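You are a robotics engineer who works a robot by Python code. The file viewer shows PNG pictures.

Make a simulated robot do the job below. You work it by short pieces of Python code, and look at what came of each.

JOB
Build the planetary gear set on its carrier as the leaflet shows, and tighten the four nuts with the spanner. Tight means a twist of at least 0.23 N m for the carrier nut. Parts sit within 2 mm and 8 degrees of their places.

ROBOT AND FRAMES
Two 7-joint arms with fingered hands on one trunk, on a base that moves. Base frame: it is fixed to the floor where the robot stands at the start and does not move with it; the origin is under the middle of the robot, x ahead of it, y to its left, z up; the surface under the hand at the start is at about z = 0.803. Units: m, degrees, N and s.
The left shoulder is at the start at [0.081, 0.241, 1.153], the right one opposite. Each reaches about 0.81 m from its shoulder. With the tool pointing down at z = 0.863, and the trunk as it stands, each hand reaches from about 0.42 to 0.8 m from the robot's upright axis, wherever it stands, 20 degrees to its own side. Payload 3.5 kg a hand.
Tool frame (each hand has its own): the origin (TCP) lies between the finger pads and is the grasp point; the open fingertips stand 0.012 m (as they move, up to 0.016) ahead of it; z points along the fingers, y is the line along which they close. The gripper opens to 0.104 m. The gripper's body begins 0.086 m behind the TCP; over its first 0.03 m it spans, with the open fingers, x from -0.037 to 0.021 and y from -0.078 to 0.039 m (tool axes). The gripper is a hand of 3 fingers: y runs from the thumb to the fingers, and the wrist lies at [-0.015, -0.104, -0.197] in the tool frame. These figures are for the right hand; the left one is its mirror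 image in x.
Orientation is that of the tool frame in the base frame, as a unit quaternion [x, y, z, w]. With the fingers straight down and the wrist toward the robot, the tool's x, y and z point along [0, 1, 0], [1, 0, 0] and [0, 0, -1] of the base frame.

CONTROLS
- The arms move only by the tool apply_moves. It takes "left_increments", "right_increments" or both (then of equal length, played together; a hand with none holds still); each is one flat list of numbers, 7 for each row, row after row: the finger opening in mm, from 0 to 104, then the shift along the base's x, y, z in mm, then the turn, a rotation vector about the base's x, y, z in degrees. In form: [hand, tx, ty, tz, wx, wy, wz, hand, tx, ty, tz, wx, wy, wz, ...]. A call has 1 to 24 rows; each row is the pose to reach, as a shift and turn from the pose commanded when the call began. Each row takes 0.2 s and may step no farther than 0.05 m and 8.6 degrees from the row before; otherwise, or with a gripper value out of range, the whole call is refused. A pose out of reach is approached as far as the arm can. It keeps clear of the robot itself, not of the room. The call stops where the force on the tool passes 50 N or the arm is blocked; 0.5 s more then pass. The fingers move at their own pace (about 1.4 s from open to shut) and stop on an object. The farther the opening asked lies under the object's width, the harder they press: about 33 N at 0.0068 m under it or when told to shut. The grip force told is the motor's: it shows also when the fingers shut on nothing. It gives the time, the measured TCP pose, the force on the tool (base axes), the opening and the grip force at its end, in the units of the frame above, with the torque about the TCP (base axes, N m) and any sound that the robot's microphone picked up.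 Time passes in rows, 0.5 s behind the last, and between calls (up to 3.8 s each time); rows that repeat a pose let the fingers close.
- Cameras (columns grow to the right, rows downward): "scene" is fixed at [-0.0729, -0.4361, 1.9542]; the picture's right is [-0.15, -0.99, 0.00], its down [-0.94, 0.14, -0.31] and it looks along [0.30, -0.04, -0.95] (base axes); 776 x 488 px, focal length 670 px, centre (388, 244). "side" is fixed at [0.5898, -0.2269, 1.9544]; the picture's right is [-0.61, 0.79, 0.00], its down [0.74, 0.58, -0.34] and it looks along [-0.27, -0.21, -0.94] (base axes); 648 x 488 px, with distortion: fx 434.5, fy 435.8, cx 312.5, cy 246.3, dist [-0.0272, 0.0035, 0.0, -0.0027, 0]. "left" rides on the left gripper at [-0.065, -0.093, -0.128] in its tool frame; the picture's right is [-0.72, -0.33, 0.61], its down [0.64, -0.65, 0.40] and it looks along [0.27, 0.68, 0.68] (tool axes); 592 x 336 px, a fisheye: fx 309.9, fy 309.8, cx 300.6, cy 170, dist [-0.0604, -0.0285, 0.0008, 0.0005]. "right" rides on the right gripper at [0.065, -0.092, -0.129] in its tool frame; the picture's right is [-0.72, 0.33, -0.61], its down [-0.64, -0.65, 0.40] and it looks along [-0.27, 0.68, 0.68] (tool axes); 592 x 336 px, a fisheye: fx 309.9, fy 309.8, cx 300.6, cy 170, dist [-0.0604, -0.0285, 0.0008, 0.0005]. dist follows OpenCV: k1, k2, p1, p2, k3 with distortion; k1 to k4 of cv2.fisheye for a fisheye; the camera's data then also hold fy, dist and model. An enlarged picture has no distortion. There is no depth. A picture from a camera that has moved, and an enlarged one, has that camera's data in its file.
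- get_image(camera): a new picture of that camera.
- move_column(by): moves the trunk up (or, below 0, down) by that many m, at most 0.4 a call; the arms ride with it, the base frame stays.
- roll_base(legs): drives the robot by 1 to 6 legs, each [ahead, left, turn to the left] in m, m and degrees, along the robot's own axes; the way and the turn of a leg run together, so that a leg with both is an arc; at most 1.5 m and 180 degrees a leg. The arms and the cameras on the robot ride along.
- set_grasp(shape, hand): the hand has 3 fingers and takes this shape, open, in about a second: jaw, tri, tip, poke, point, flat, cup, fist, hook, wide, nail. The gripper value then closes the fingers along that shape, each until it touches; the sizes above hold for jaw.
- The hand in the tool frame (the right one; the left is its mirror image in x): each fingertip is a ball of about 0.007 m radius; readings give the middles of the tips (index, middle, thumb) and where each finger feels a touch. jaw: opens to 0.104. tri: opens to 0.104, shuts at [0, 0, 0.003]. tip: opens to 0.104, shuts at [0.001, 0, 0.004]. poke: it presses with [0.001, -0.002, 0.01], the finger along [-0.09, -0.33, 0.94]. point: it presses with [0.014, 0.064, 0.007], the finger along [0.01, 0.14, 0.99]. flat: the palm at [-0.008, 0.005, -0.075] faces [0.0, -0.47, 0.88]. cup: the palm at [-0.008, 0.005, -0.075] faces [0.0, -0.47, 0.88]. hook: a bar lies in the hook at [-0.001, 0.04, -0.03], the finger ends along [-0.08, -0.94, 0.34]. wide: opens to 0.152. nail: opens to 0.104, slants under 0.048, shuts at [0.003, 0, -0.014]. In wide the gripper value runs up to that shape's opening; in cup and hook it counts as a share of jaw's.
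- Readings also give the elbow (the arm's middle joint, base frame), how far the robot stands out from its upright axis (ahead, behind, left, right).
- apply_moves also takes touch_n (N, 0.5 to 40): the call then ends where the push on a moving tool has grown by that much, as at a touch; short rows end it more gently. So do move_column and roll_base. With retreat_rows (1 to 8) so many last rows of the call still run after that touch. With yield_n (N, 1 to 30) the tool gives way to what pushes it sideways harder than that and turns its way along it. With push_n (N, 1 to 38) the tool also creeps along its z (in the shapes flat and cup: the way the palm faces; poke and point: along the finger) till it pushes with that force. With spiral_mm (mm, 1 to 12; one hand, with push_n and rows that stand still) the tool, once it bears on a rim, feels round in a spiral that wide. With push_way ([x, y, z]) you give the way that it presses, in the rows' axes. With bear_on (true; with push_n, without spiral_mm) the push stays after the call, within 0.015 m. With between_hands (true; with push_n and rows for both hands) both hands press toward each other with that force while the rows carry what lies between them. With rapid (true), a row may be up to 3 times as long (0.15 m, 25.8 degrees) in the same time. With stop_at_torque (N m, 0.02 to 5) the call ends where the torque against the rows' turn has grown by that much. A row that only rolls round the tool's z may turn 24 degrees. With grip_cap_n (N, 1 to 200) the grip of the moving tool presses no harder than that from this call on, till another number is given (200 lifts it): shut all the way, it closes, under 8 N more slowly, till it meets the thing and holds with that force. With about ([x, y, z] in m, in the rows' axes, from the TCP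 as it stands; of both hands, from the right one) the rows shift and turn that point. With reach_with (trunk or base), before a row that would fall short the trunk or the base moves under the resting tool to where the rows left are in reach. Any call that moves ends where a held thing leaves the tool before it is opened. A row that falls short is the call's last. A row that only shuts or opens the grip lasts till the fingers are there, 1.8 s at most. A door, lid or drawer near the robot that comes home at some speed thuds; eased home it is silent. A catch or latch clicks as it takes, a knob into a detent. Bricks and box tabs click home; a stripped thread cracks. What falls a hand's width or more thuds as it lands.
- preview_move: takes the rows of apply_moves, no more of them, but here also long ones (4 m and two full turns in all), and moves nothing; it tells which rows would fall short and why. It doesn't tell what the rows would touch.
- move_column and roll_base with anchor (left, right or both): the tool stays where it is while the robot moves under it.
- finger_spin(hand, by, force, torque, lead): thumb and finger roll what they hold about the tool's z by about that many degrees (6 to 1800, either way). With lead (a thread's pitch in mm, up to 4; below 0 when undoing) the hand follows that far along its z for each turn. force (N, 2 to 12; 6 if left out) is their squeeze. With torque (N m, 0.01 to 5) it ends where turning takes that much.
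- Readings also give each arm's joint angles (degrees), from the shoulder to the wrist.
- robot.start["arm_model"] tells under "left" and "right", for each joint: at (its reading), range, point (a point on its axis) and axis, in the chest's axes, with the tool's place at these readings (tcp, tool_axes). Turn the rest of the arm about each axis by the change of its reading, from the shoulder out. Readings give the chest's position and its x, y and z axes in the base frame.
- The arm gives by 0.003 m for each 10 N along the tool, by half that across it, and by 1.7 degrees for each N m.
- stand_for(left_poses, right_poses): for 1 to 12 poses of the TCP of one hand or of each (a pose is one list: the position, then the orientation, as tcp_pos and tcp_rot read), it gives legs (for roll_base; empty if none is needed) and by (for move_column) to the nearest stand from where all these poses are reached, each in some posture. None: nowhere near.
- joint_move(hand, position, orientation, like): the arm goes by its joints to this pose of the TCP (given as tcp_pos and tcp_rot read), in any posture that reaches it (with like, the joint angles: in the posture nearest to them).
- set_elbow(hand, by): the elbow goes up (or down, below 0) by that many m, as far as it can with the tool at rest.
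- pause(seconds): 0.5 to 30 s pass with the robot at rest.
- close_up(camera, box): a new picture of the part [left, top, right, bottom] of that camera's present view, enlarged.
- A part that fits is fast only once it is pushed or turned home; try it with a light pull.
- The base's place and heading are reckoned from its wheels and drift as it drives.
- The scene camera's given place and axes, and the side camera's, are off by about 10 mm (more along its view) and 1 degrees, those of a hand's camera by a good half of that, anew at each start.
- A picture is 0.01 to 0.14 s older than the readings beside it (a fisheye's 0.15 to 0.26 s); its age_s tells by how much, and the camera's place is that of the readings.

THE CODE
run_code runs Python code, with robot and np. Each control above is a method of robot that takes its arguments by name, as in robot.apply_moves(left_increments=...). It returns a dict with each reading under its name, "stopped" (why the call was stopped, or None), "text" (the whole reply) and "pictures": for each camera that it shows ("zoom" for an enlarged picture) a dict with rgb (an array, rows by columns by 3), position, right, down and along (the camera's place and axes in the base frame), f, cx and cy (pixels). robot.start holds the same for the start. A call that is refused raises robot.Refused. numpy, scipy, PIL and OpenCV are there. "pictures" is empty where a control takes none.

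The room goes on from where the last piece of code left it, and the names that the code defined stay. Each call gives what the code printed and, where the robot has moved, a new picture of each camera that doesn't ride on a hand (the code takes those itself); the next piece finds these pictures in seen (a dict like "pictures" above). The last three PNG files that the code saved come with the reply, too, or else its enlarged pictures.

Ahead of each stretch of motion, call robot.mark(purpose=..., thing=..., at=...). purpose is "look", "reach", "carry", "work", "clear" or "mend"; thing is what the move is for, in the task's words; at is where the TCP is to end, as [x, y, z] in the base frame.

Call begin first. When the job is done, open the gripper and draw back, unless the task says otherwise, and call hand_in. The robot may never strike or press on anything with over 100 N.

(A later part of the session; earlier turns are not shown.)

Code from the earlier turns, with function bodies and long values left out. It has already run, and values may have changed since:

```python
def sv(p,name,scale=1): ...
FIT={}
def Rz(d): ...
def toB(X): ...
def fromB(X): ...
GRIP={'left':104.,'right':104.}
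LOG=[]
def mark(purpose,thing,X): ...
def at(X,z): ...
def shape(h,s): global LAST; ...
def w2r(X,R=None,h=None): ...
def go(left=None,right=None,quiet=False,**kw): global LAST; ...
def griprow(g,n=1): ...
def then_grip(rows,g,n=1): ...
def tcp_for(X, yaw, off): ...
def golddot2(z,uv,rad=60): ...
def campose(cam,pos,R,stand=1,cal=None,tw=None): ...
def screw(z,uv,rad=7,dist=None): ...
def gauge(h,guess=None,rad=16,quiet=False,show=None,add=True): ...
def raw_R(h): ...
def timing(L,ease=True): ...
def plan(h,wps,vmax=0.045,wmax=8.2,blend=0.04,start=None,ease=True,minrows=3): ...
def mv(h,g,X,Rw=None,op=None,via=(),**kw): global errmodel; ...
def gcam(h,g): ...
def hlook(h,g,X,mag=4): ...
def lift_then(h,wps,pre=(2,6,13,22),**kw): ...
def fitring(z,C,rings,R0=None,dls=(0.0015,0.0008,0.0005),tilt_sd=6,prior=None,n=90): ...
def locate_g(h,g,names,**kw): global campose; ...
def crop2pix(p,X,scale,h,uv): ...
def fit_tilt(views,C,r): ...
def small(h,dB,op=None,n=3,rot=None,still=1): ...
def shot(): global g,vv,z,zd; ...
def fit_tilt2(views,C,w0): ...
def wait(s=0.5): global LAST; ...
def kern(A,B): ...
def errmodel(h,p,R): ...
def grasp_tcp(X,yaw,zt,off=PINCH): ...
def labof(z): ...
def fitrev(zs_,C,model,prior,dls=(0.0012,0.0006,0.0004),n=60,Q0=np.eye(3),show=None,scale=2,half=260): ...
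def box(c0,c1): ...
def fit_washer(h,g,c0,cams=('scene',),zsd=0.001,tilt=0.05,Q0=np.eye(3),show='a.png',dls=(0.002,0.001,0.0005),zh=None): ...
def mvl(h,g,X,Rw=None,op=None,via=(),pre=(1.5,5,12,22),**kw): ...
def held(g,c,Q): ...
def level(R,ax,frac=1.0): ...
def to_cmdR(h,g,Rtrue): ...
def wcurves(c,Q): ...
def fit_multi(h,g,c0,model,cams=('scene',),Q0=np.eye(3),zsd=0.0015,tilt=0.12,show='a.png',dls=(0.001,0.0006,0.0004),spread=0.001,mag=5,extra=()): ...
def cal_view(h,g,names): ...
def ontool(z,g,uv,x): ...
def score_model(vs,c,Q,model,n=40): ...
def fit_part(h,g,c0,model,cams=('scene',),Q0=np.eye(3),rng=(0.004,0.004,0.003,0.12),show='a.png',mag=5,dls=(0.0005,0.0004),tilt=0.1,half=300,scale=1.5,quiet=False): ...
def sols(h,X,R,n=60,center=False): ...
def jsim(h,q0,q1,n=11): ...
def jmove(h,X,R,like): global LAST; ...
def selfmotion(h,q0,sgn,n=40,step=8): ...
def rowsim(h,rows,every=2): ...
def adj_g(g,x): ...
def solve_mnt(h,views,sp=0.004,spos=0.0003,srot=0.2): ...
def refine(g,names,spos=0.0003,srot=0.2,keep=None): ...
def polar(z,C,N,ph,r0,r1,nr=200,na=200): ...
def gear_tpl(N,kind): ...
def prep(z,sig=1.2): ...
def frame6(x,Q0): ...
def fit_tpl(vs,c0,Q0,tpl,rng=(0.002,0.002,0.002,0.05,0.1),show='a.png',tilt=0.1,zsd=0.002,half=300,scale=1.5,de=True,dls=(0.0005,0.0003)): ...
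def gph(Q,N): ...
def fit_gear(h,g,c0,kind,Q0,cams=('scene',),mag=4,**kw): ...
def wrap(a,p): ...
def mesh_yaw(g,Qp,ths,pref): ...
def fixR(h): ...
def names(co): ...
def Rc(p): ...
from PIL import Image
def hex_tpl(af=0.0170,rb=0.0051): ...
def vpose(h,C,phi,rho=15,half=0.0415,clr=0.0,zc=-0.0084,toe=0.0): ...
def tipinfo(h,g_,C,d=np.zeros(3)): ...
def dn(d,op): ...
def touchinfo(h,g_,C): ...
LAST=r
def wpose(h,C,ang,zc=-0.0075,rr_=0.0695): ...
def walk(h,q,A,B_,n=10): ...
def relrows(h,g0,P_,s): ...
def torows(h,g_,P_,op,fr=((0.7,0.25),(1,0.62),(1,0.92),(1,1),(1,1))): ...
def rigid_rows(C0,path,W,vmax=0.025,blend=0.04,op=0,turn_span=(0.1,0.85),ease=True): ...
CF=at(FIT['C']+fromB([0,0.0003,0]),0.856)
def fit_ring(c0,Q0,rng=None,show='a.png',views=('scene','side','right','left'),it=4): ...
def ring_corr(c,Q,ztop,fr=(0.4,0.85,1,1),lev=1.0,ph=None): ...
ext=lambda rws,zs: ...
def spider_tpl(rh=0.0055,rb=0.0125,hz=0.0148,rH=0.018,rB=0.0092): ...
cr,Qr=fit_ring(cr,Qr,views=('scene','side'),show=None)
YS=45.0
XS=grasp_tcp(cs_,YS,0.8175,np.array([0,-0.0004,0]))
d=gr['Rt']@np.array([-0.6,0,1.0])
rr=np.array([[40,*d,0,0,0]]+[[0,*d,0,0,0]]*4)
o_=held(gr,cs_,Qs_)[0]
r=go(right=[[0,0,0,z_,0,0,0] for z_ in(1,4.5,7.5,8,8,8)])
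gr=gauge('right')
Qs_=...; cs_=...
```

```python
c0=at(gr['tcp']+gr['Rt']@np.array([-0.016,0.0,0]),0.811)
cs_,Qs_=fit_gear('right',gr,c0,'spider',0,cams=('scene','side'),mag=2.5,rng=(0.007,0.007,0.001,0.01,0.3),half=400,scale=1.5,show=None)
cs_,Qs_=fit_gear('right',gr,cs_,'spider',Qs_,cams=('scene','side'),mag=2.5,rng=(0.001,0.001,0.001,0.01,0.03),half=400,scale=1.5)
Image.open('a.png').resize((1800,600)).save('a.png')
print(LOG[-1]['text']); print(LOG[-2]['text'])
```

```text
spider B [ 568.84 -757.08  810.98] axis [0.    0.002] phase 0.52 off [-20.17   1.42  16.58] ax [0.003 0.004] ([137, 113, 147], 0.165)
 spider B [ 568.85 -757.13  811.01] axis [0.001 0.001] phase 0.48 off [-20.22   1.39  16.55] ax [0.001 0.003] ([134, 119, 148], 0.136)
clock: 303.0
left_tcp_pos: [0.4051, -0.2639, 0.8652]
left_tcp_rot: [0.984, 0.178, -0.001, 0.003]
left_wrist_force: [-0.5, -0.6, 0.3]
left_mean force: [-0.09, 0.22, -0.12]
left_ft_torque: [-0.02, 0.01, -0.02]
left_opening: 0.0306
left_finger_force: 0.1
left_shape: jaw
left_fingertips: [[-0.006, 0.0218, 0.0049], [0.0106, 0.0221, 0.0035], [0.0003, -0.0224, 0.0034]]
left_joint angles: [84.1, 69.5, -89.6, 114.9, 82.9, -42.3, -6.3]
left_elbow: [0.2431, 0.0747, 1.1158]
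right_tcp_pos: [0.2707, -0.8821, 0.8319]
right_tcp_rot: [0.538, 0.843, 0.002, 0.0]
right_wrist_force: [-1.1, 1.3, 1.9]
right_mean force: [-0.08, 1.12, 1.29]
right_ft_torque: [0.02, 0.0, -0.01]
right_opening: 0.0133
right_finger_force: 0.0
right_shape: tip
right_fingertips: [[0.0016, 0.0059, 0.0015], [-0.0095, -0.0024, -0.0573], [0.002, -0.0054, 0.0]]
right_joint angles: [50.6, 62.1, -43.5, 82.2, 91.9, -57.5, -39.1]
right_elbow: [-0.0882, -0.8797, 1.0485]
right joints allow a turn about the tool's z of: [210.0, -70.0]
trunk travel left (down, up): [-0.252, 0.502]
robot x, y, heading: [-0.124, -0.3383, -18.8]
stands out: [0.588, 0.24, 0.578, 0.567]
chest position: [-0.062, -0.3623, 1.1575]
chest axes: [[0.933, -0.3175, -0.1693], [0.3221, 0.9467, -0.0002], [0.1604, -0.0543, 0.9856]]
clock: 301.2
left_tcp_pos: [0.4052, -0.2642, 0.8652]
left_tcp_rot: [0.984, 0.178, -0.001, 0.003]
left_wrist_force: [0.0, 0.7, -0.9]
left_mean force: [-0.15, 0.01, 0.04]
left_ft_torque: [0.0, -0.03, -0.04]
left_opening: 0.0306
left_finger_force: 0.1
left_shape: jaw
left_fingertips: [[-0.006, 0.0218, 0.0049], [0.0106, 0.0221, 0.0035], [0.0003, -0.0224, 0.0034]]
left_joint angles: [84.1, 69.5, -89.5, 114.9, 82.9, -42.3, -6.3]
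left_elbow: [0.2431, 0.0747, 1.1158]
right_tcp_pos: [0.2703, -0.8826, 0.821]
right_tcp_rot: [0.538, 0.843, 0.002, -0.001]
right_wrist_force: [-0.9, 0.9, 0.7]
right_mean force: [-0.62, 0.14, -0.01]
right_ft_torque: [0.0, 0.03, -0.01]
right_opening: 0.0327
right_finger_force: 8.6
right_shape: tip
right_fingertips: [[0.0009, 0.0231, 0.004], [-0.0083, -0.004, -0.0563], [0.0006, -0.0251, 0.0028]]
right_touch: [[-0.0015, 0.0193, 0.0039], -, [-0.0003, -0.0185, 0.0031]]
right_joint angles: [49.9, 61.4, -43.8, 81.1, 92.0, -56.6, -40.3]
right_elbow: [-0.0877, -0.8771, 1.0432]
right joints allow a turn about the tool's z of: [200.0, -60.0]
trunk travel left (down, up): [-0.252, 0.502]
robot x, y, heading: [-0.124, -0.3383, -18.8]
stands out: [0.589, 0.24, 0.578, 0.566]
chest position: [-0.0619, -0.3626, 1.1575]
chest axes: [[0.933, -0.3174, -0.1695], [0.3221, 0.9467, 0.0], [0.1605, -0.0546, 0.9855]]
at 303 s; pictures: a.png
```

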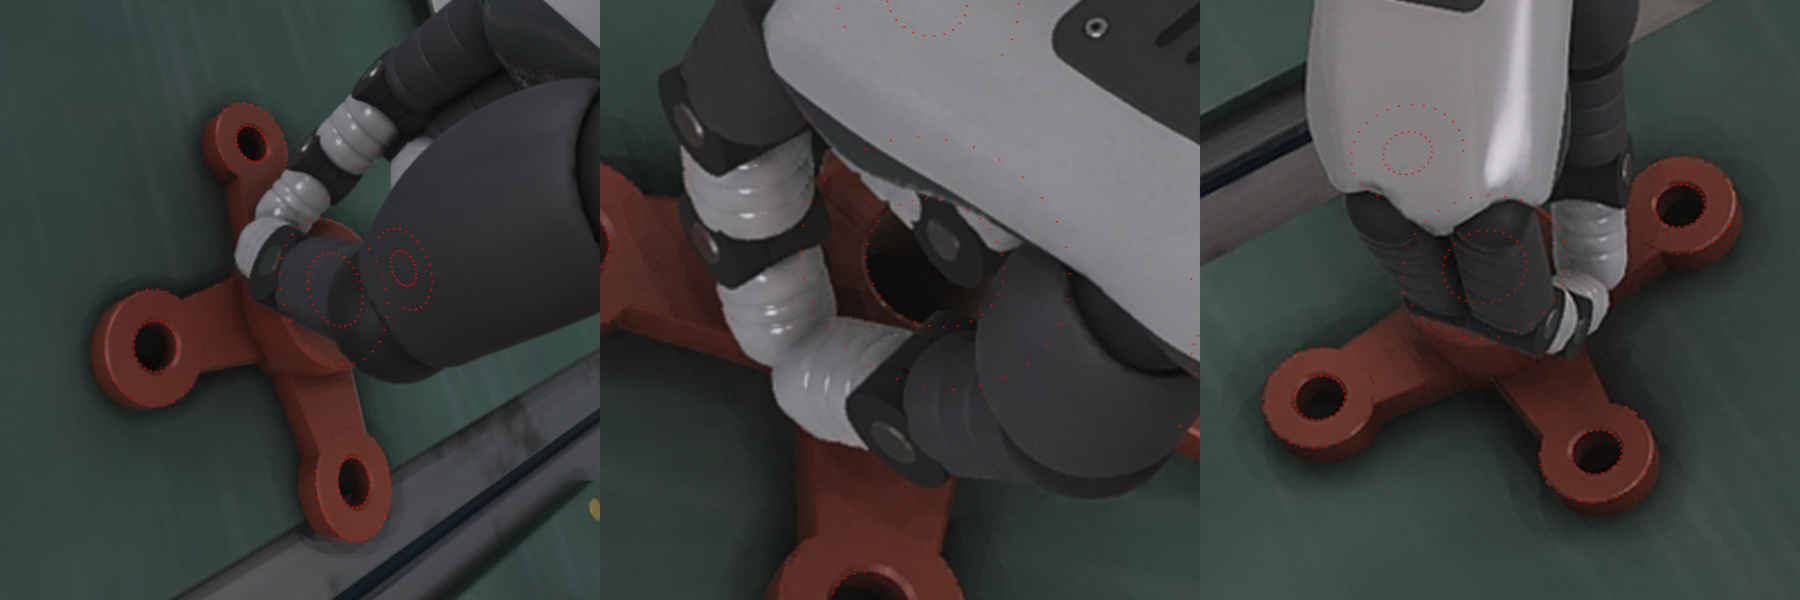

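```python
YS=45.4
XS=grasp_tcp(cs_,YS,0.8160,np.array([0.0009,0.0003,0]))
mark('mend','spider',XS)
GRIP['right']=30.
rr=mv('right',gr,XS,YS,48,via=[(at(gr['tcp'],0.840),None,48,0.006),(at(XS,0.840),YS,48,0.006)],vmax=0.011)
rr[:,0]=48; rr=np.vstack([rr,rr[-1:]])
print(np.round(rr,1)); rowsim('right',rr,10)
r=go(right=rr)
gr=gauge('right')
cs_,Qs_=fit_gear('right',gr,cs_,'spider',Qs_,cams=('scene','side'),mag=2.5,rng=(0.002,0.002,0.001,0.01,0.05),half=400,scale=1.5)
print(np.round(np.array(r['right_fingertips'])*1e3,1).tolist())
sv(hlook('right',gr,cs_,4),'a.png',1.6)
```

```text
[[ 48.   -0.    0.    4.4   0.    0.    0. ]
 [ 48.    1.5  -2.8  12.    0.   -0.    0.1]
 [ 48.    6.1 -11.5  12.4   0.   -0.    0.2]
 [ 48.    9.8 -18.5   8.3   0.   -0.    0.4]
 [ 48.   10.  -18.7  -1.5   0.   -0.    0.4]
 [ 48.   10.  -18.7  -7.9   0.   -0.    0.4]
 [ 48.   10.  -18.7 -10.9   0.   -0.    0.4]
 [ 48.   10.  -18.7 -11.6   0.   -0.    0.4]
 [ 48.   10.  -18.7 -11.6   0.   -0.    0.4]]
   [ 51  62 -43  82  92 -58 -39] [ 0.21 -0.86  1.05] 0.0
   [ 53  58 -43  73  93 -59 -46] [ 0.23 -0.85  1.04] 0.0
  read-cmd [-0.5  1.8 -1.1]
right t=304.9 B=[ 568.6 -757.7  813.6] yaw=45.1 tilt=[-0.1 -0.1] F=[ 0.2  0.5 -0.4] T=[ 0.03 -0.01  0.04] open=47.9 gf=0.1 q=[53.1, 58.6, -44.8, 73.8, 93.1, -58.5, -45.7]
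  > right joints allow a turn about the tool's z of: [190.0, -50.0]
 gauge {'scene': 4, 'side': 4} rms px 0.1 TRUE [ 568.65 -757.48  814.92] yaw 45.28 | -read [ 0.6 -5.4 -2.3] -fk [-1.  -4.8 -2.5] -cmd [ 0.1 -3.6 -3.4]
 spider B [ 569.85 -757.96  811.49] axis [ 0.003 -0.003] phase 0.47 off [-1.18  0.5   3.44] ax [-0.007 -0.   ] ([143, 135, 165], 0.154)
[[-0.5, 30.9, 4.1], [-9.3, -4.4, -46.7], [-0.1, -32.9, 3.3]]
at 305 s; pictures: scene, side, a.png
```

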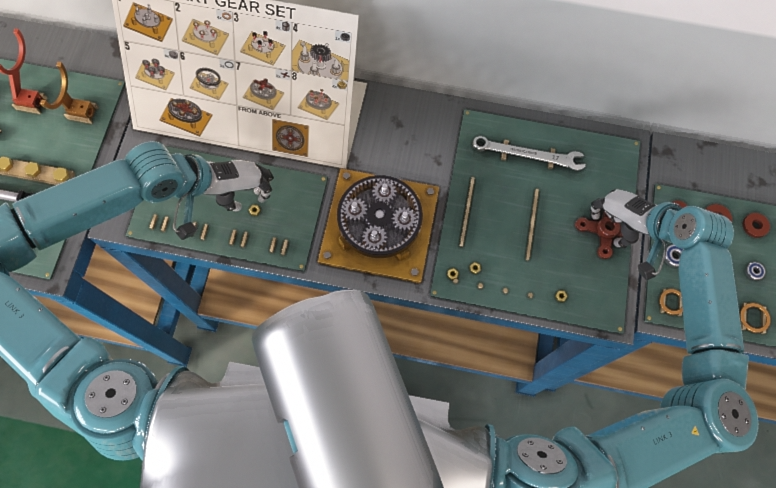

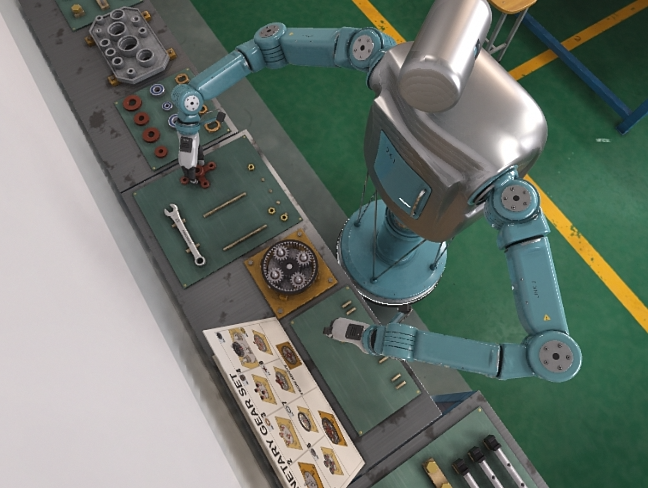

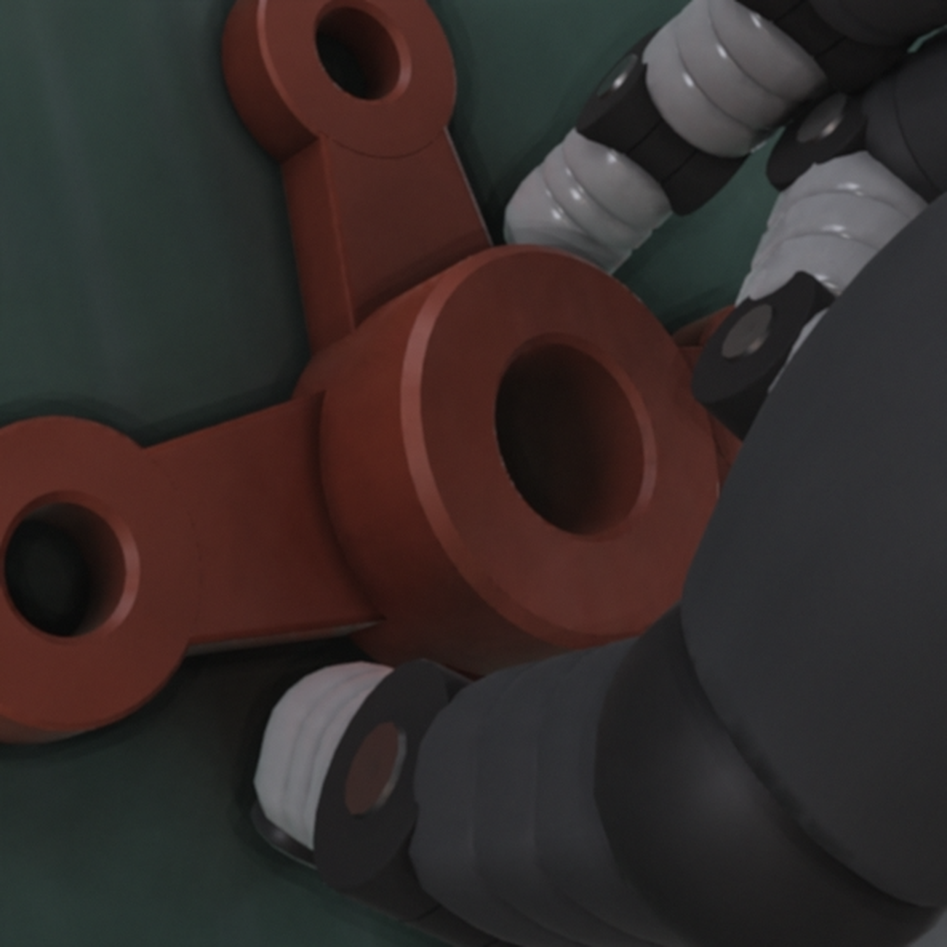

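```python
d=gr['Rt']@np.array([-1.6,0.5,-0.5])
rr=np.array([[42,*d,0,0,0]]+[[0,*d,0,0,0]]*5)
r=go(right=rr,grip_cap_n=200); print(r.get('right_mean force'))
gr=gauge('right')
cs_,Qs_=fit_gear('right',gr,cs_,'spider',Qs_,cams=('scene','side'),mag=2.5,rng=(0.003,0.003,0.002,0.06,0.1),half=400,scale=1.5,show=None)
print(np.round(np.array(r['right_fingertips'])*1e3,1).tolist())
sv(hlook('right',gr,cs_,4),'a.png',1.6)
```

```text
read-cmd [-0.4  1.1 -0.1]
right t=307.4 B=[ 570.1 -759.2  815.2] yaw=45.1 tilt=[-0.1 -0.1] F=[ 1.  -0.1  0.3] T=[-0.02 -0.02  0.03] open=29.5 gf=24.7 q=[53.5, 58.2, -44.8, 72.9, 93.1, -58.9, -46.2]
  > right_touch: [[-0.0013, 0.0155, 0.004], -, [-0.0008, -0.0221, 0.0031]]
  > right joints allow a turn about the tool's z of: [190.0, -40.0]
[0.1, -0.14, 0.32]
 gauge {'scene': 4, 'side': 4} rms px 0.11 TRUE [ 570.67 -758.91  814.96] yaw 45.28 | -read [ 1.  -5.3 -3.7] -fk [-0.6 -4.6 -2.3] -cmd [ 0.7 -4.3 -3.9]
 spider B [ 569.54 -760.66  811.28] axis [ 0.001 -0.001] phase -0.99 off [-0.42 -2.03  3.69] ax [-0.004 -0.002] ([168, 137, 172], 0.146)
[[-0.2, 19.5, 3.5], [-7.5, -2.9, -58.1], [1.9, -26.2, 2.5]]
at 307 s; pictures: scene, side, a.png
```

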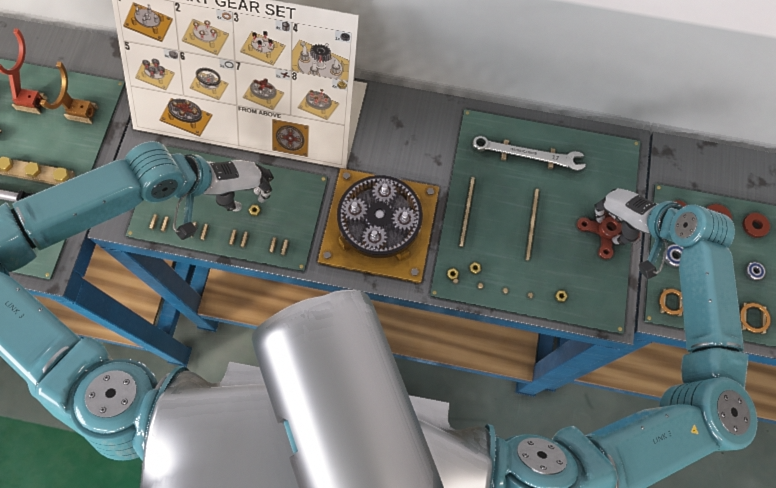

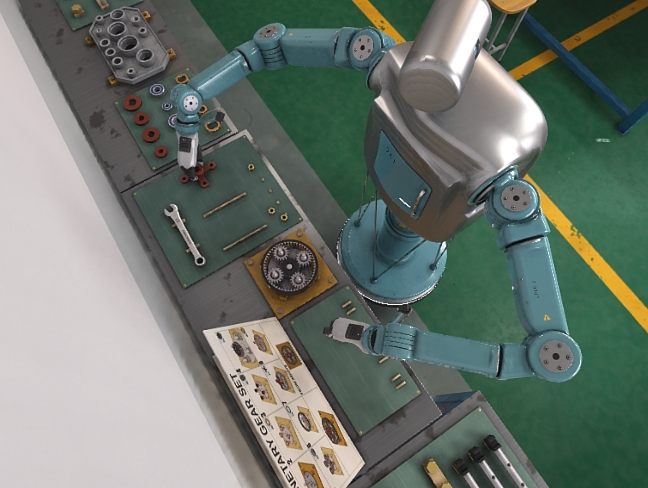

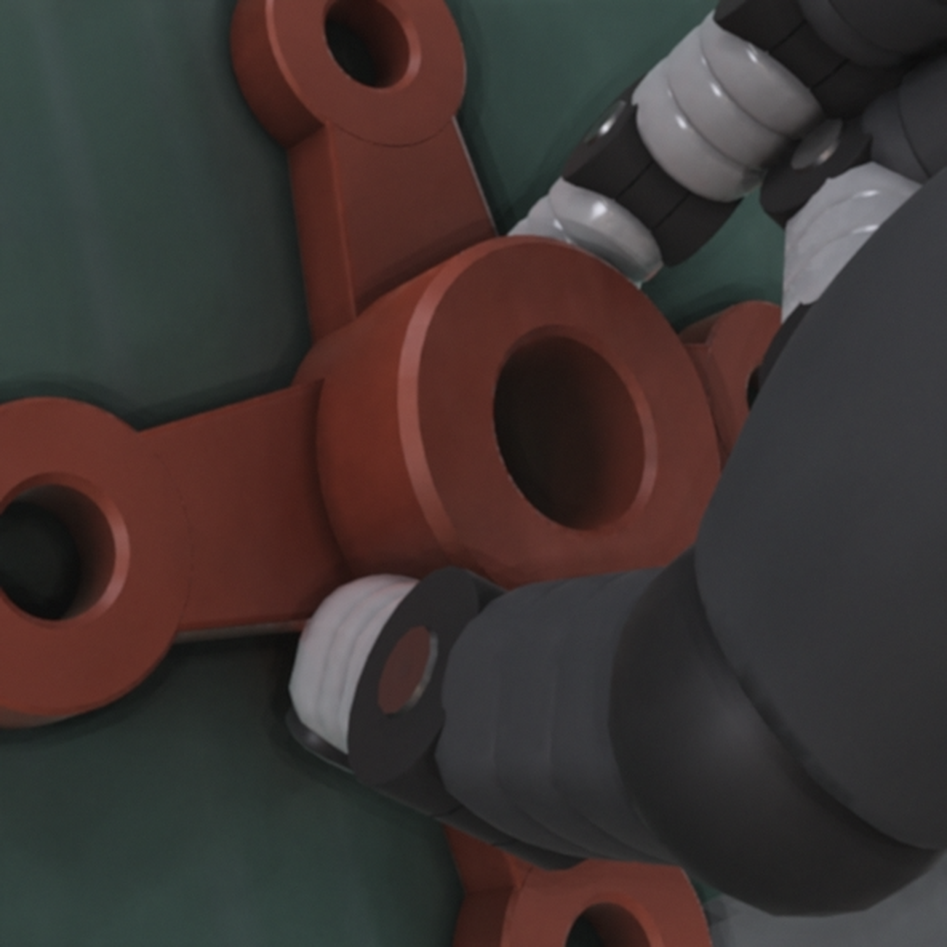

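```python
mark('carry','spider',gr['tcp']+[0,0,0.005])
r=go(right=[[0,0,0,z_,0,0,0] for z_ in(1.5,4,5,5,5,5)]); print(r.get('right_mean force'))
gr=gauge('right')
cs_,Qs_=fit_gear('right',gr,cs_+[0,0,0.003],'spider',Qs_,cams=('scene','side'),mag=2.5,rng=(0.003,0.003,0.004,0.12,0.1),half=400,scale=1.5)
print(np.round(np.array(r['right_fingertips'])*1e3,1).tolist())
Image.open('a.png').resize((1800,600)).save('a.png')
```

```text
read-cmd [ 0.8 -0.  -2.2]
right t=308.8 B=[ 571.3 -760.2  818.1] yaw=45.2 tilt=[-0.2 -0.1] F=[ 0.5  0.2 -3.7] T=[0.02 0.02 0.01] open=26.8 gf=32.6 q=[53.7, 58.5, -44.6, 73.1, 93.3, -59.3, -46.0]
  > right_touch: [[0.0012, 0.0153, 0.0041], -, [0.003, -0.0207, 0.0026]]
  > right joints allow a turn about the tool's z of: [190.0, -50.0]
[0.44, -0.13, -3.68]
 gauge {'scene': 4, 'side': 4} rms px 0.18 TRUE [ 570.72 -760.74  818.69] yaw 45.27 | -read [-0.  -6.1 -2.9] -fk [-0.6 -5.2 -2.1] -cmd [ 0.7 -6.1 -5.1]
 spider B [ 568.82 -761.18  814.6 ] axis [ 0.005 -0.019] phase -2.82 off [ 1.05 -1.65  4.09] ax [-0.019 -0.011] ([171, 131, 172], 0.14)
[[1.2, 20.3, 3.4], [-7.8, -3.3, -59.0], [2.4, -24.9, 2.9]]
at 309 s; pictures: scene, side, a.png
```

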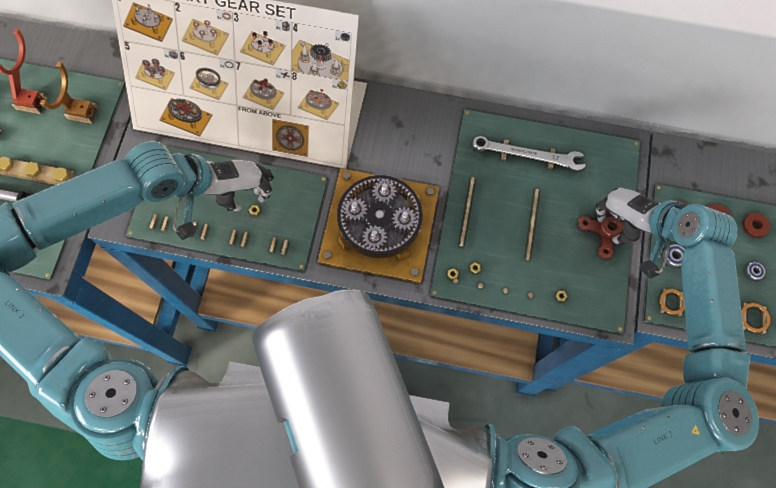

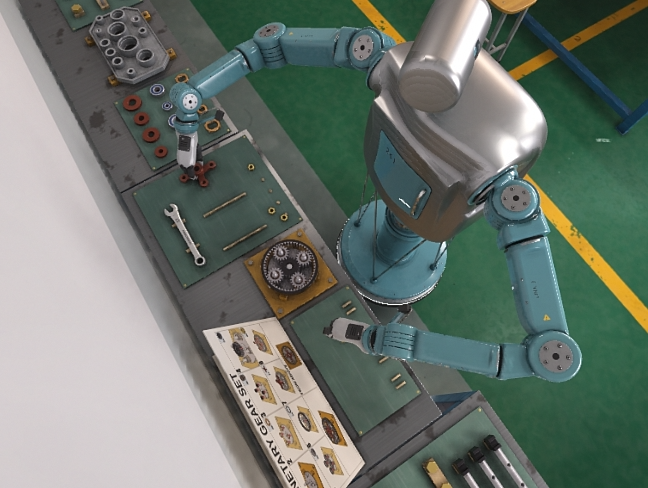

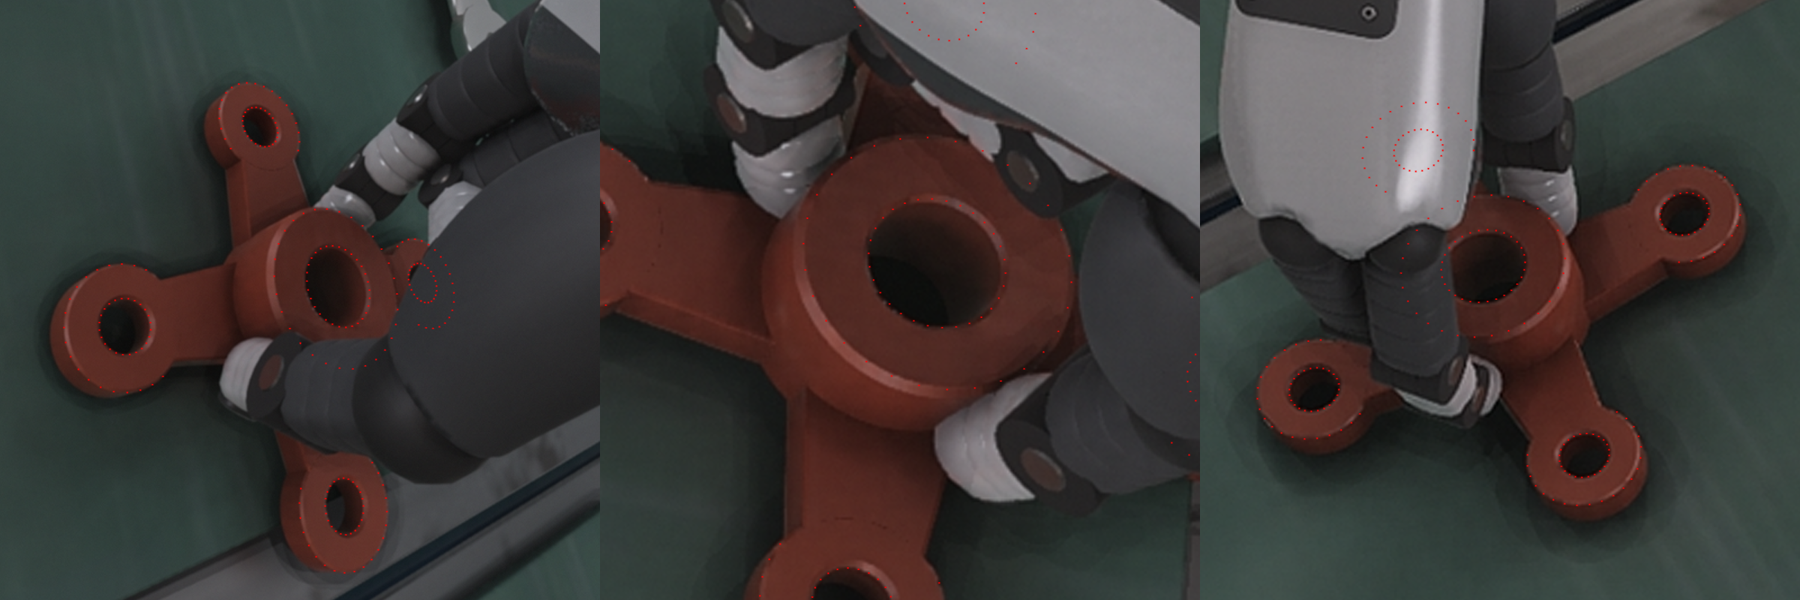

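```python
off,ax=held(gr,cs_,Qs_)
Rt_=level(gr['Rt'],ax,0.7); Rt_=Rz(wrap(0-gph(Qs_,4),90))@Rt_
CS=at(FIT['C'],0.8945)
Tg=tcp_for(CS,Rt_,off); Rcm=to_cmdR('right',gr,Rt_)
mark('carry','spider',Tg)
p0_=gr['tcp']
rr=mv('right',gr,Tg,Rcm,0,via=[(at(p0_,0.845),None,0,0.02),(at(p0_*0.33+Tg*0.67,0.906),Rcm,0,0.06),(at(Tg,0.906),Rcm,0,0.012)],vmax=0.029)
rr=np.vstack([[[0,0,0,2.5,0,0,0]],rr,rr[-1:]])
print(len(rr)); print(np.round(rr[:,1:4],0).tolist()); rowsim('right',rr,6)
r=go(right=rr)
gr=gauge('right')
cs_,Qs_=fit_gear('right',gr,gr['tcp']+gr['Rt']@off,'spider',0,cams=('scene','side'),mag=2.5,rng=(0.003,0.003,0.004,0.15,0.12),half=400,scale=1.5)
Image.open('a.png').resize((1800,600)).save('a.png')
```

```text
21
[[0.0, 0.0, 2.0], [-0.0, 0.0, 12.0], [3.0, 15.0, 30.0], [7.0, 42.0, 36.0], [12.0, 69.0, 41.0], [17.0, 95.0, 47.0], [21.0, 122.0, 53.0], [26.0, 149.0, 59.0], [31.0, 176.0, 65.0], [35.0, 202.0, 71.0], [40.0, 229.0, 77.0], [45.0, 256.0, 81.0], [49.0, 283.0, 85.0], [54.0, 310.0, 87.0], [59.0, 338.0, 88.0], [63.0, 365.0, 88.0], [68.0, 392.0, 88.0], [71.0, 410.0, 87.0], [72.0, 415.0, 82.0], [72.0, 415.0, 80.0], [72.0, 415.0, 80.0]]
   [ 54  59 -44  74  94 -60 -46] [ 0.23 -0.85  1.04] 0.0
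   [ 58  58 -49  99  79 -61 -16] [ 0.24 -0.84  1.05] 0.0
   [ 66  40 -56 111  61 -72  12] [ 0.3  -0.78  1.03] 0.0
   [ 69  20 -64 106  48 -78  26] [ 0.35 -0.68  1.02] 0.0
   [ 69  20 -64 106  48 -78  26] [ 0.35 -0.68  1.02] 0.0
  read-cmd [0.2 2.1 1.1]
right t=313.2 B=[ 499.5 -344.1  901.4] yaw=48.2 tilt=[-0.9 -0.9] F=[-0.4  0.4  1.8] T=[-0.09 -0.15  0.06] open=24.2 gf=33.0 q=[68.8, 19.3, -63.6, 105.9, 46.8, -78.1, 26.1]
  > right_touch: [[0.0, 0.0166, 0.0076], -, [0.0014, -0.0244, 0.0068]]
  > right joints allow a turn about the tool's z of: [150.0, -120.0]
 gauge {'scene': 3, 'side': 4} rms px 0.17 TRUE [ 499.12 -343.91  901.34] yaw 48.1 | -read [ 1.5 -6.6 -3.8] -fk [ 0.4 -6.8 -2.8] -cmd [ 1.7 -4.5 -2.6]
 spider B [ 499.51 -346.83  897.88] axis [ 0.155 -0.076] phase 0.71 off [-2.18 -1.91  3.51] ax [-0.184  0.044] ([66, 33, 51], 0.182)
at 313 s; pictures: scene, side, a.png
```

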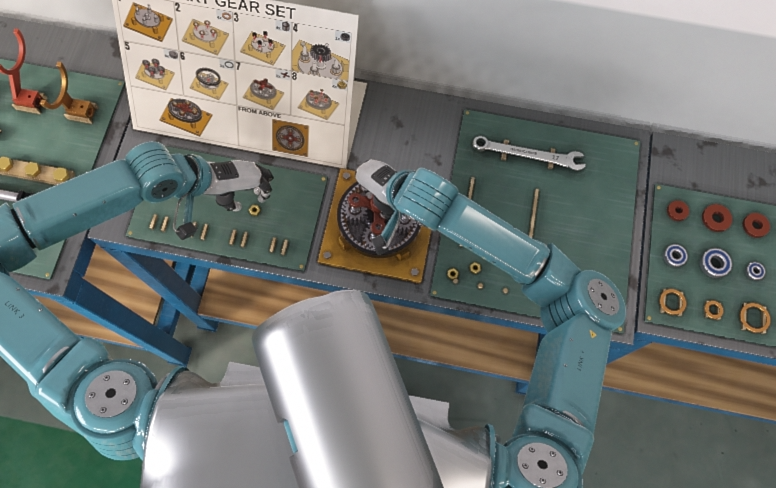

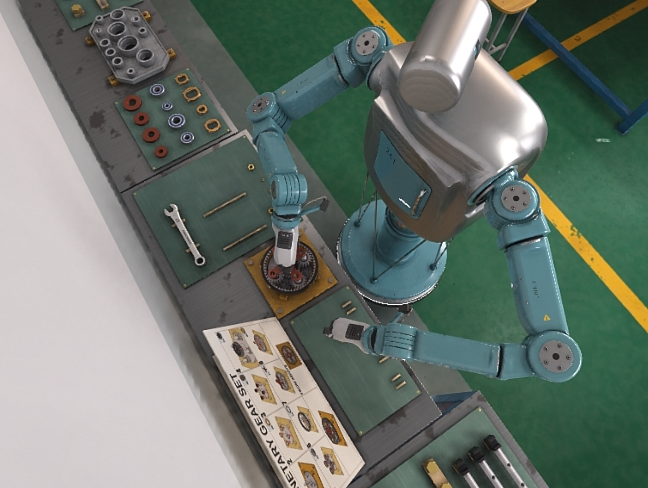

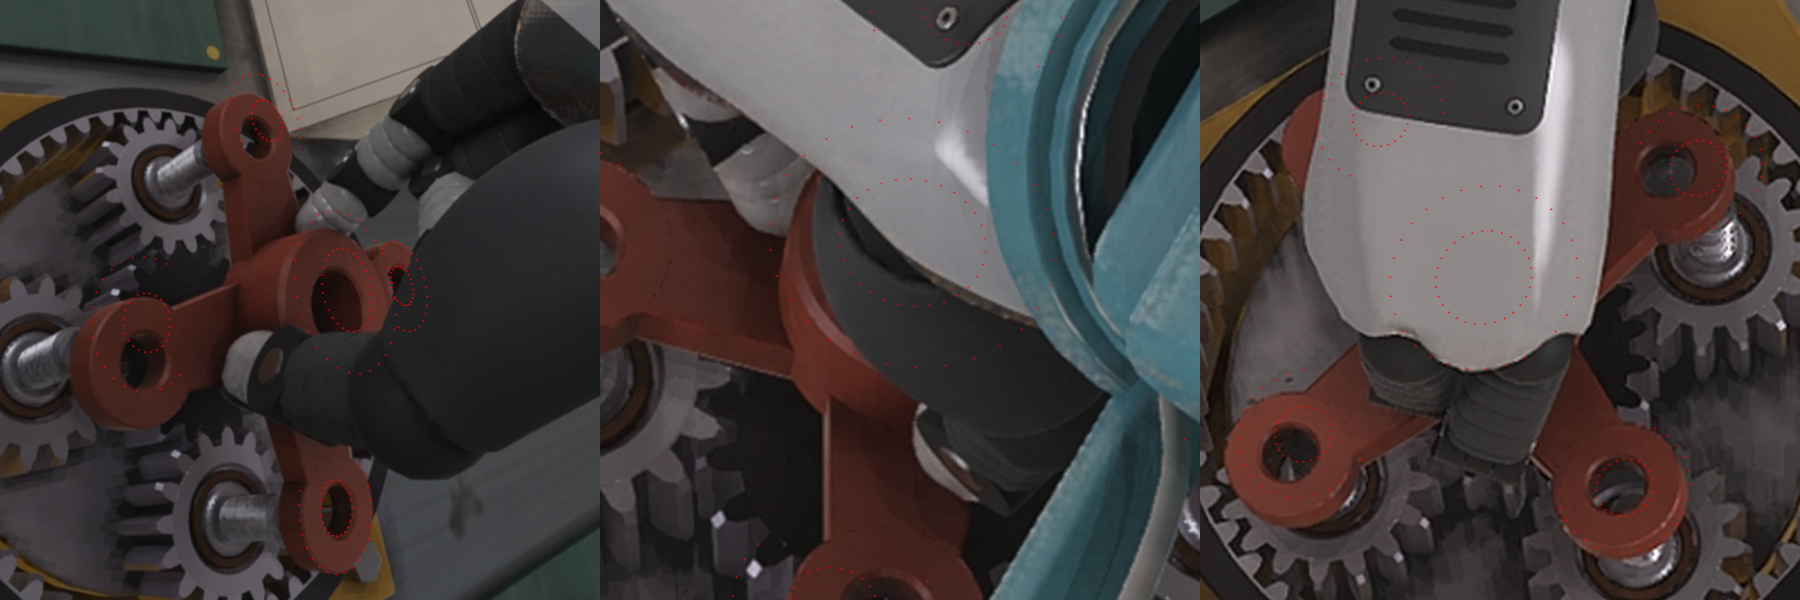

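```python
cs_,Qs_=fit_gear('right',gr,at(FIT['C'],0.889),'spider',0,cams=('side',),mag=2.5,rng=(0.005,0.005,0.004,0.1,0.12),half=400,scale=1.5,show=None)
for i in range(2): cs_,Qs_=fit_gear('right',gr,cs_,'spider',Qs_,cams=('scene','side'),mag=2.5,de=False,half=400,scale=1.5)
Image.open('a.png').resize((1800,600)).save('a.png')
print(LAST.get('right_mean force'),np.round(np.array(LAST['right_fingertips'])*1e3,1).tolist())
sv(hlook('right',gr,cs_,2.5),'b.png',1.8)
```

```text
spider B [ 503.13 -349.42  890.75] axis [ 0.098 -0.093] phase 4.89 off [-6.46 -1.39 10.72] ax [-0.154 -0.007] ([135, 131], 0.118)
 spider B [ 503.25 -349.43  890.68] axis [ 0.1   -0.096] phase 4.99 off [-6.56 -1.32 10.79] ax [-0.157 -0.008] ([158, 92, 124], 0.151)
 spider B [ 503.18 -349.44  890.74] axis [ 0.101 -0.096] phase 4.97 off [-6.51 -1.38 10.73] ax [-0.157 -0.007] ([146, 91, 128], 0.161)
None [[0.2, 18.2, 4.1], [-7.8, -3.3, -59.0], [1.7, -24.1, 2.2]]
at 313 s; pictures: a.png, b.png
```

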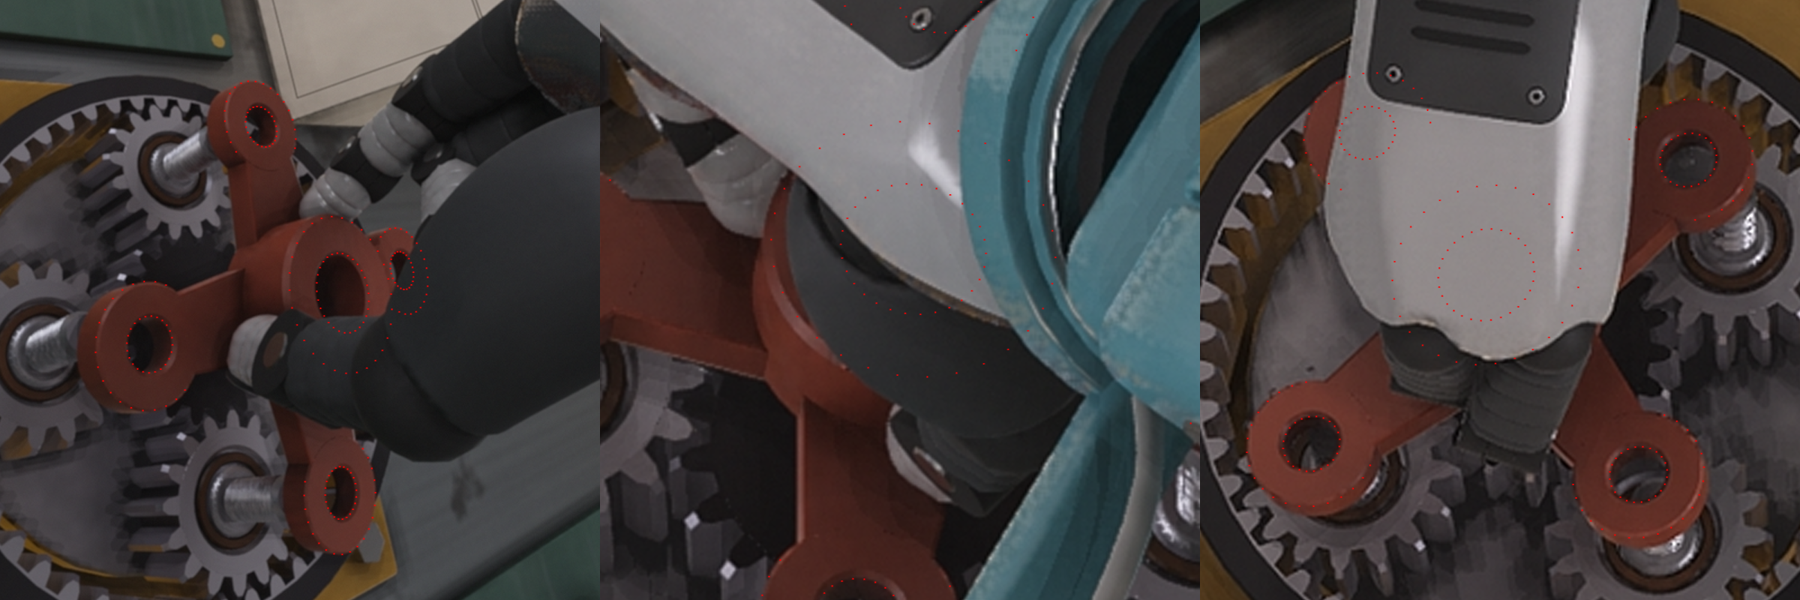

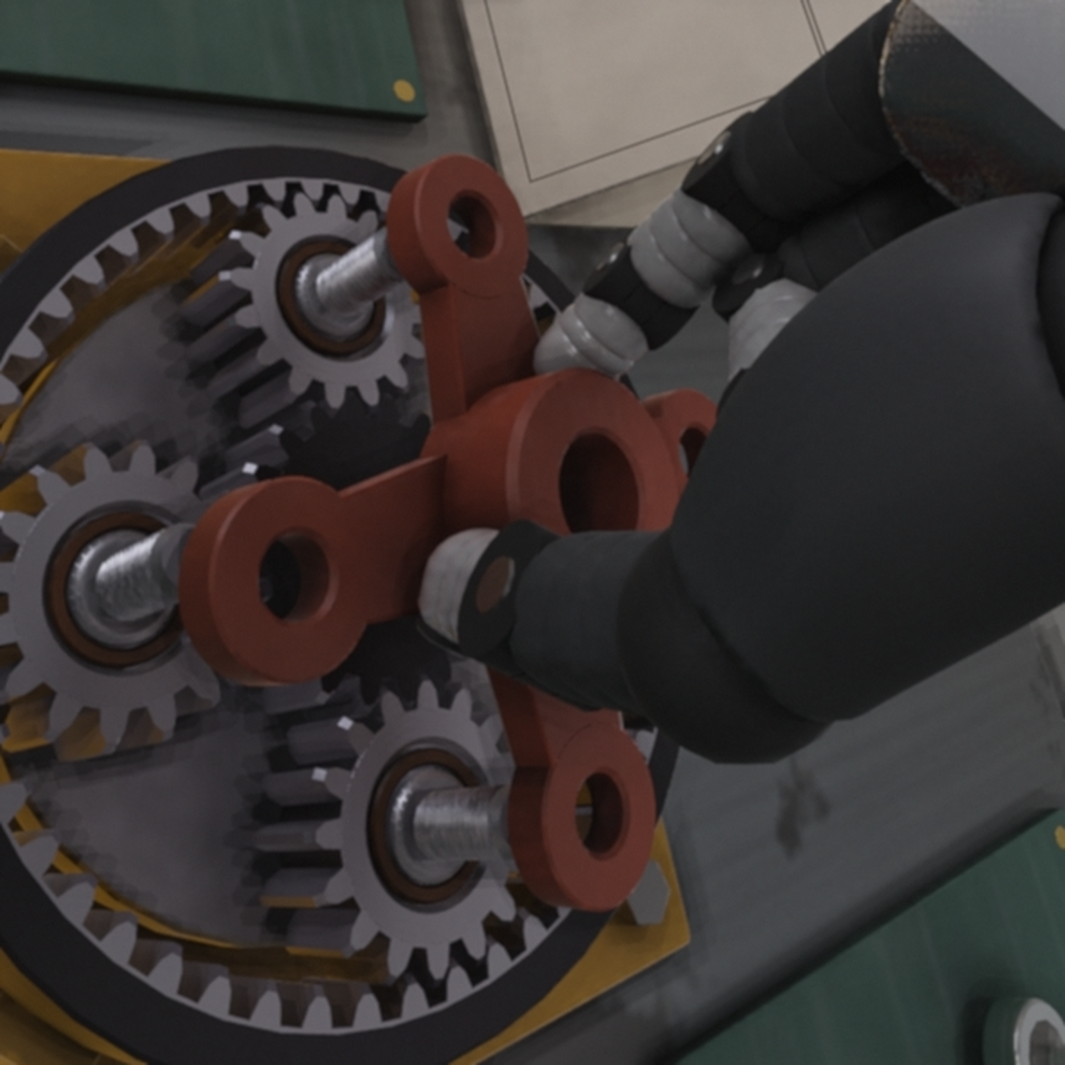

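```python
d=gr['Rt']@np.array([-5.0,-1.0,1.0])
mark('mend','spider',gr['tcp']+d/1e3)
rr=np.array([[48,0,0,0,0,0,0],[48,*d*0.3,0,0,0],[48,*d*0.8,0,0,0],[48,*d,0,0,0]])
r=go(right=rr)
gr=gauge('right')
cs_,Qs_=fit_gear('right',gr,at(cs_,0.8872),'spider',4,cams=('side',),mag=2.5,rng=(0.006,0.006,0.003,0.07,0.12),half=400,scale=1.5,show=None)
for i in range(2): cs_,Qs_=fit_gear('right',gr,cs_,'spider',Qs_,cams=('scene','side'),mag=2.5,de=False,half=400,scale=1.5)
Image.open('a.png').resize((1800,600)).save('a.png')
```

```text
read-cmd [ 1.1  1.7 -0.9]
right t=316.1 B=[ 503.3 -348.6  898.6] yaw=48.2 tilt=[-1.  -0.4] F=[-0.4  0.1 -1. ] T=[-0.01 -0.03 -0.02] open=47.3 gf=0.1 q=[68.8, 19.8, -63.2, 105.2, 47.8, -77.7, 25.0]
  > right joints allow a turn about the tool's z of: [160.0, -120.0]
 gauge {'scene': 3, 'side': 4} rms px 0.17 TRUE [ 502.68 -348.4   899.27] yaw 48.17 | -read [ 1.1 -6.6 -2.9] -fk [ 0.5 -7.  -3.7] -cmd [ 2.2 -4.9 -3.8]
 spider B [ 499.9  -345.46  884.57] axis [-0.034  0.046] phase 1.22 off [ 4.25  0.44 14.63] ax [0.042 0.004] ([50, 65], 0.177)
 spider B [ 499.88 -345.68  884.5 ] axis [-0.038  0.043] phase 1.31 off [ 4.12  0.27 14.7 ] ax [ 0.042 -0.001] ([39, 27, 69], 0.179)
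 spider B [ 499.88 -345.7   884.46] axis [-0.04   0.043] phase 1.11 off [ 4.11  0.26 14.74] ax [ 0.044 -0.002] ([40, 25, 77], 0.21)
at 316 s; pictures: scene, side, a.png
```

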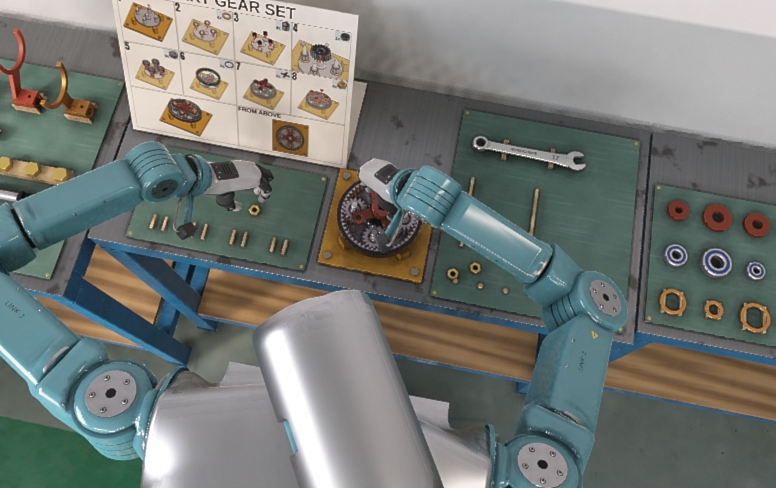

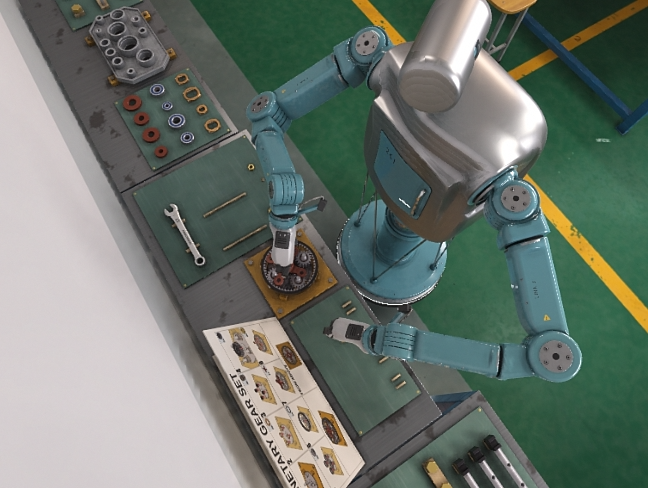

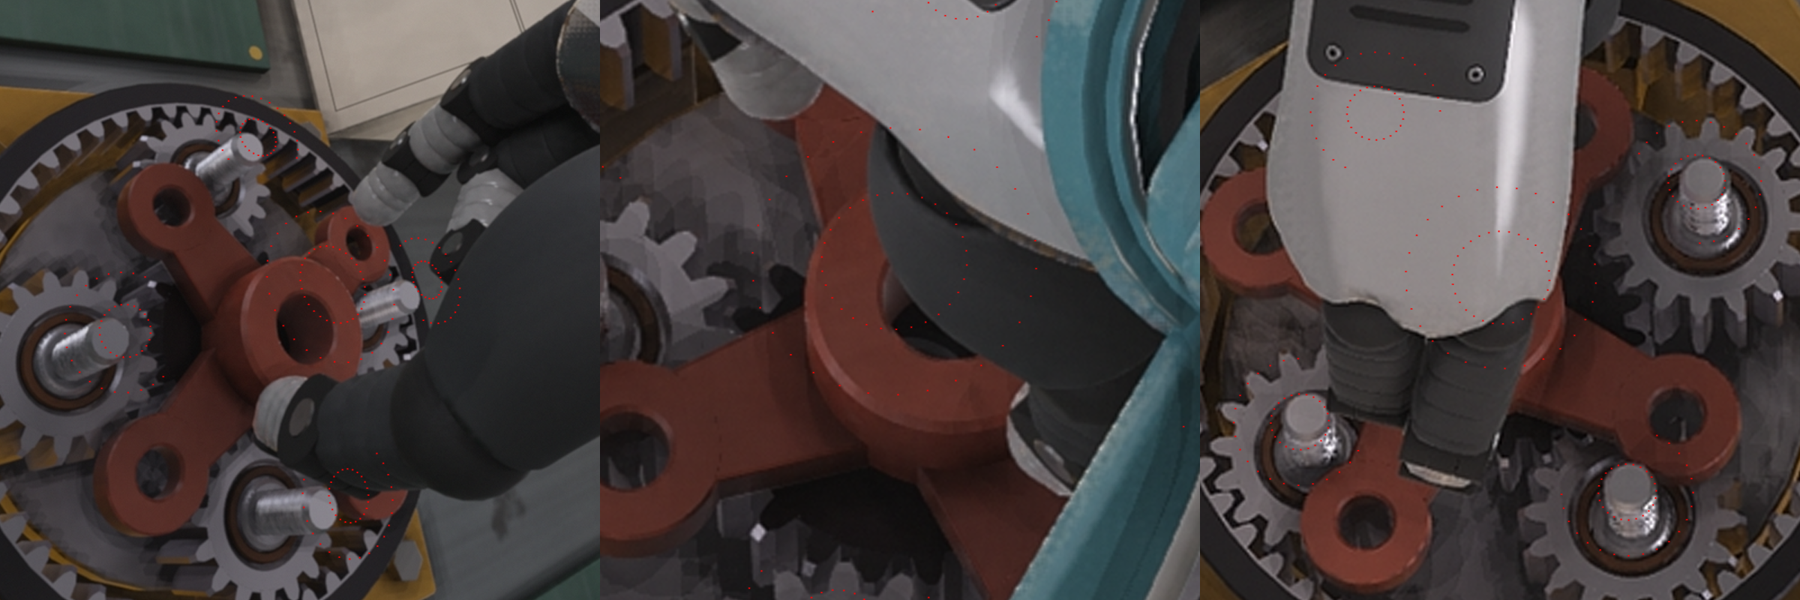

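```python
cs_,Qs_=fit_gear('right',gr,fromB([0.506,-0.350,0.865]),'spider',32,cams=('side',),mag=2.5,rng=(0.008,0.008,0.002,0.03,0.2),half=400,scale=1.5,show=None)
for i in range(2): cs_,Qs_=fit_gear('right',gr,cs_,'spider',Qs_,cams=('scene','side'),mag=2.5,de=False,half=400,scale=1.5)
Image.open('a.png').resize((1800,600)).save('a.png')
cr,Qr=fit_ring(cr,Qr,rng=(0.002,0.002,0.001,0.005,0.03),views=('scene','side'),show='b.png'); print('err',np.round(toB(cr-CF)*1e3,2))
print(LAST['text'][-600:])
```

```text
spider B [ 504.65 -351.58  864.36] axis [0.001 0.005] phase 32.49 off [-3.07 -0.78 34.96] ax [-0.012 -0.004] ([158, 133], 0.173)
 spider B [ 504.8  -351.61  864.26] axis [-0.005  0.004] phase 32.57 off [-3.2  -0.71 35.07] ax [-0.009 -0.008] ([159, 89, 131], 0.185)
 spider B [ 504.69 -351.61  864.37] axis [-0.001  0.001] phase 32.54 off [-3.12 -0.79 34.96] ax [-0.013 -0.008] ([162, 88, 130], 0.179)
 ring ('scene', 'side') [ 496.66 -347.75  856.69] axis [-0.0009 -0.0006] phase -0.08 ([293, 369], 0.094)
err [-0.95 -0.73  0.69]
-0.02]
right_opening: 0.0473
right_finger_force: 0.1
right_shape: tip
right_fingertips: [[0.0005, 0.0301, 0.0047], [-0.0088, -0.0043, -0.0477], [0.0, -0.0318, 0.0024]]
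right_joint angles: [68.8, 19.8, -63.2, 105.2, 47.8, -77.7, 25.0]
right_elbow: [0.0967, -0.754, 1.0135]
right joints allow a turn about the tool's z of: [160.0, -120.0]
trunk travel left (down, up): [-0.252, 0.502]
robot x, y, heading: [-0.124, -0.3383, -18.8]
stands out: [0.542, 0.24, 0.578, 0.384]
chest position: [-0.0613, -0.362, 1.158]
chest axes: [[0.9331, -0.3175, -0.1689], [0.3221, 0.9467, 0.0], [0.1599, -0.0544, 0.9856]]
at 316 s; pictures: a.png, b.png
```

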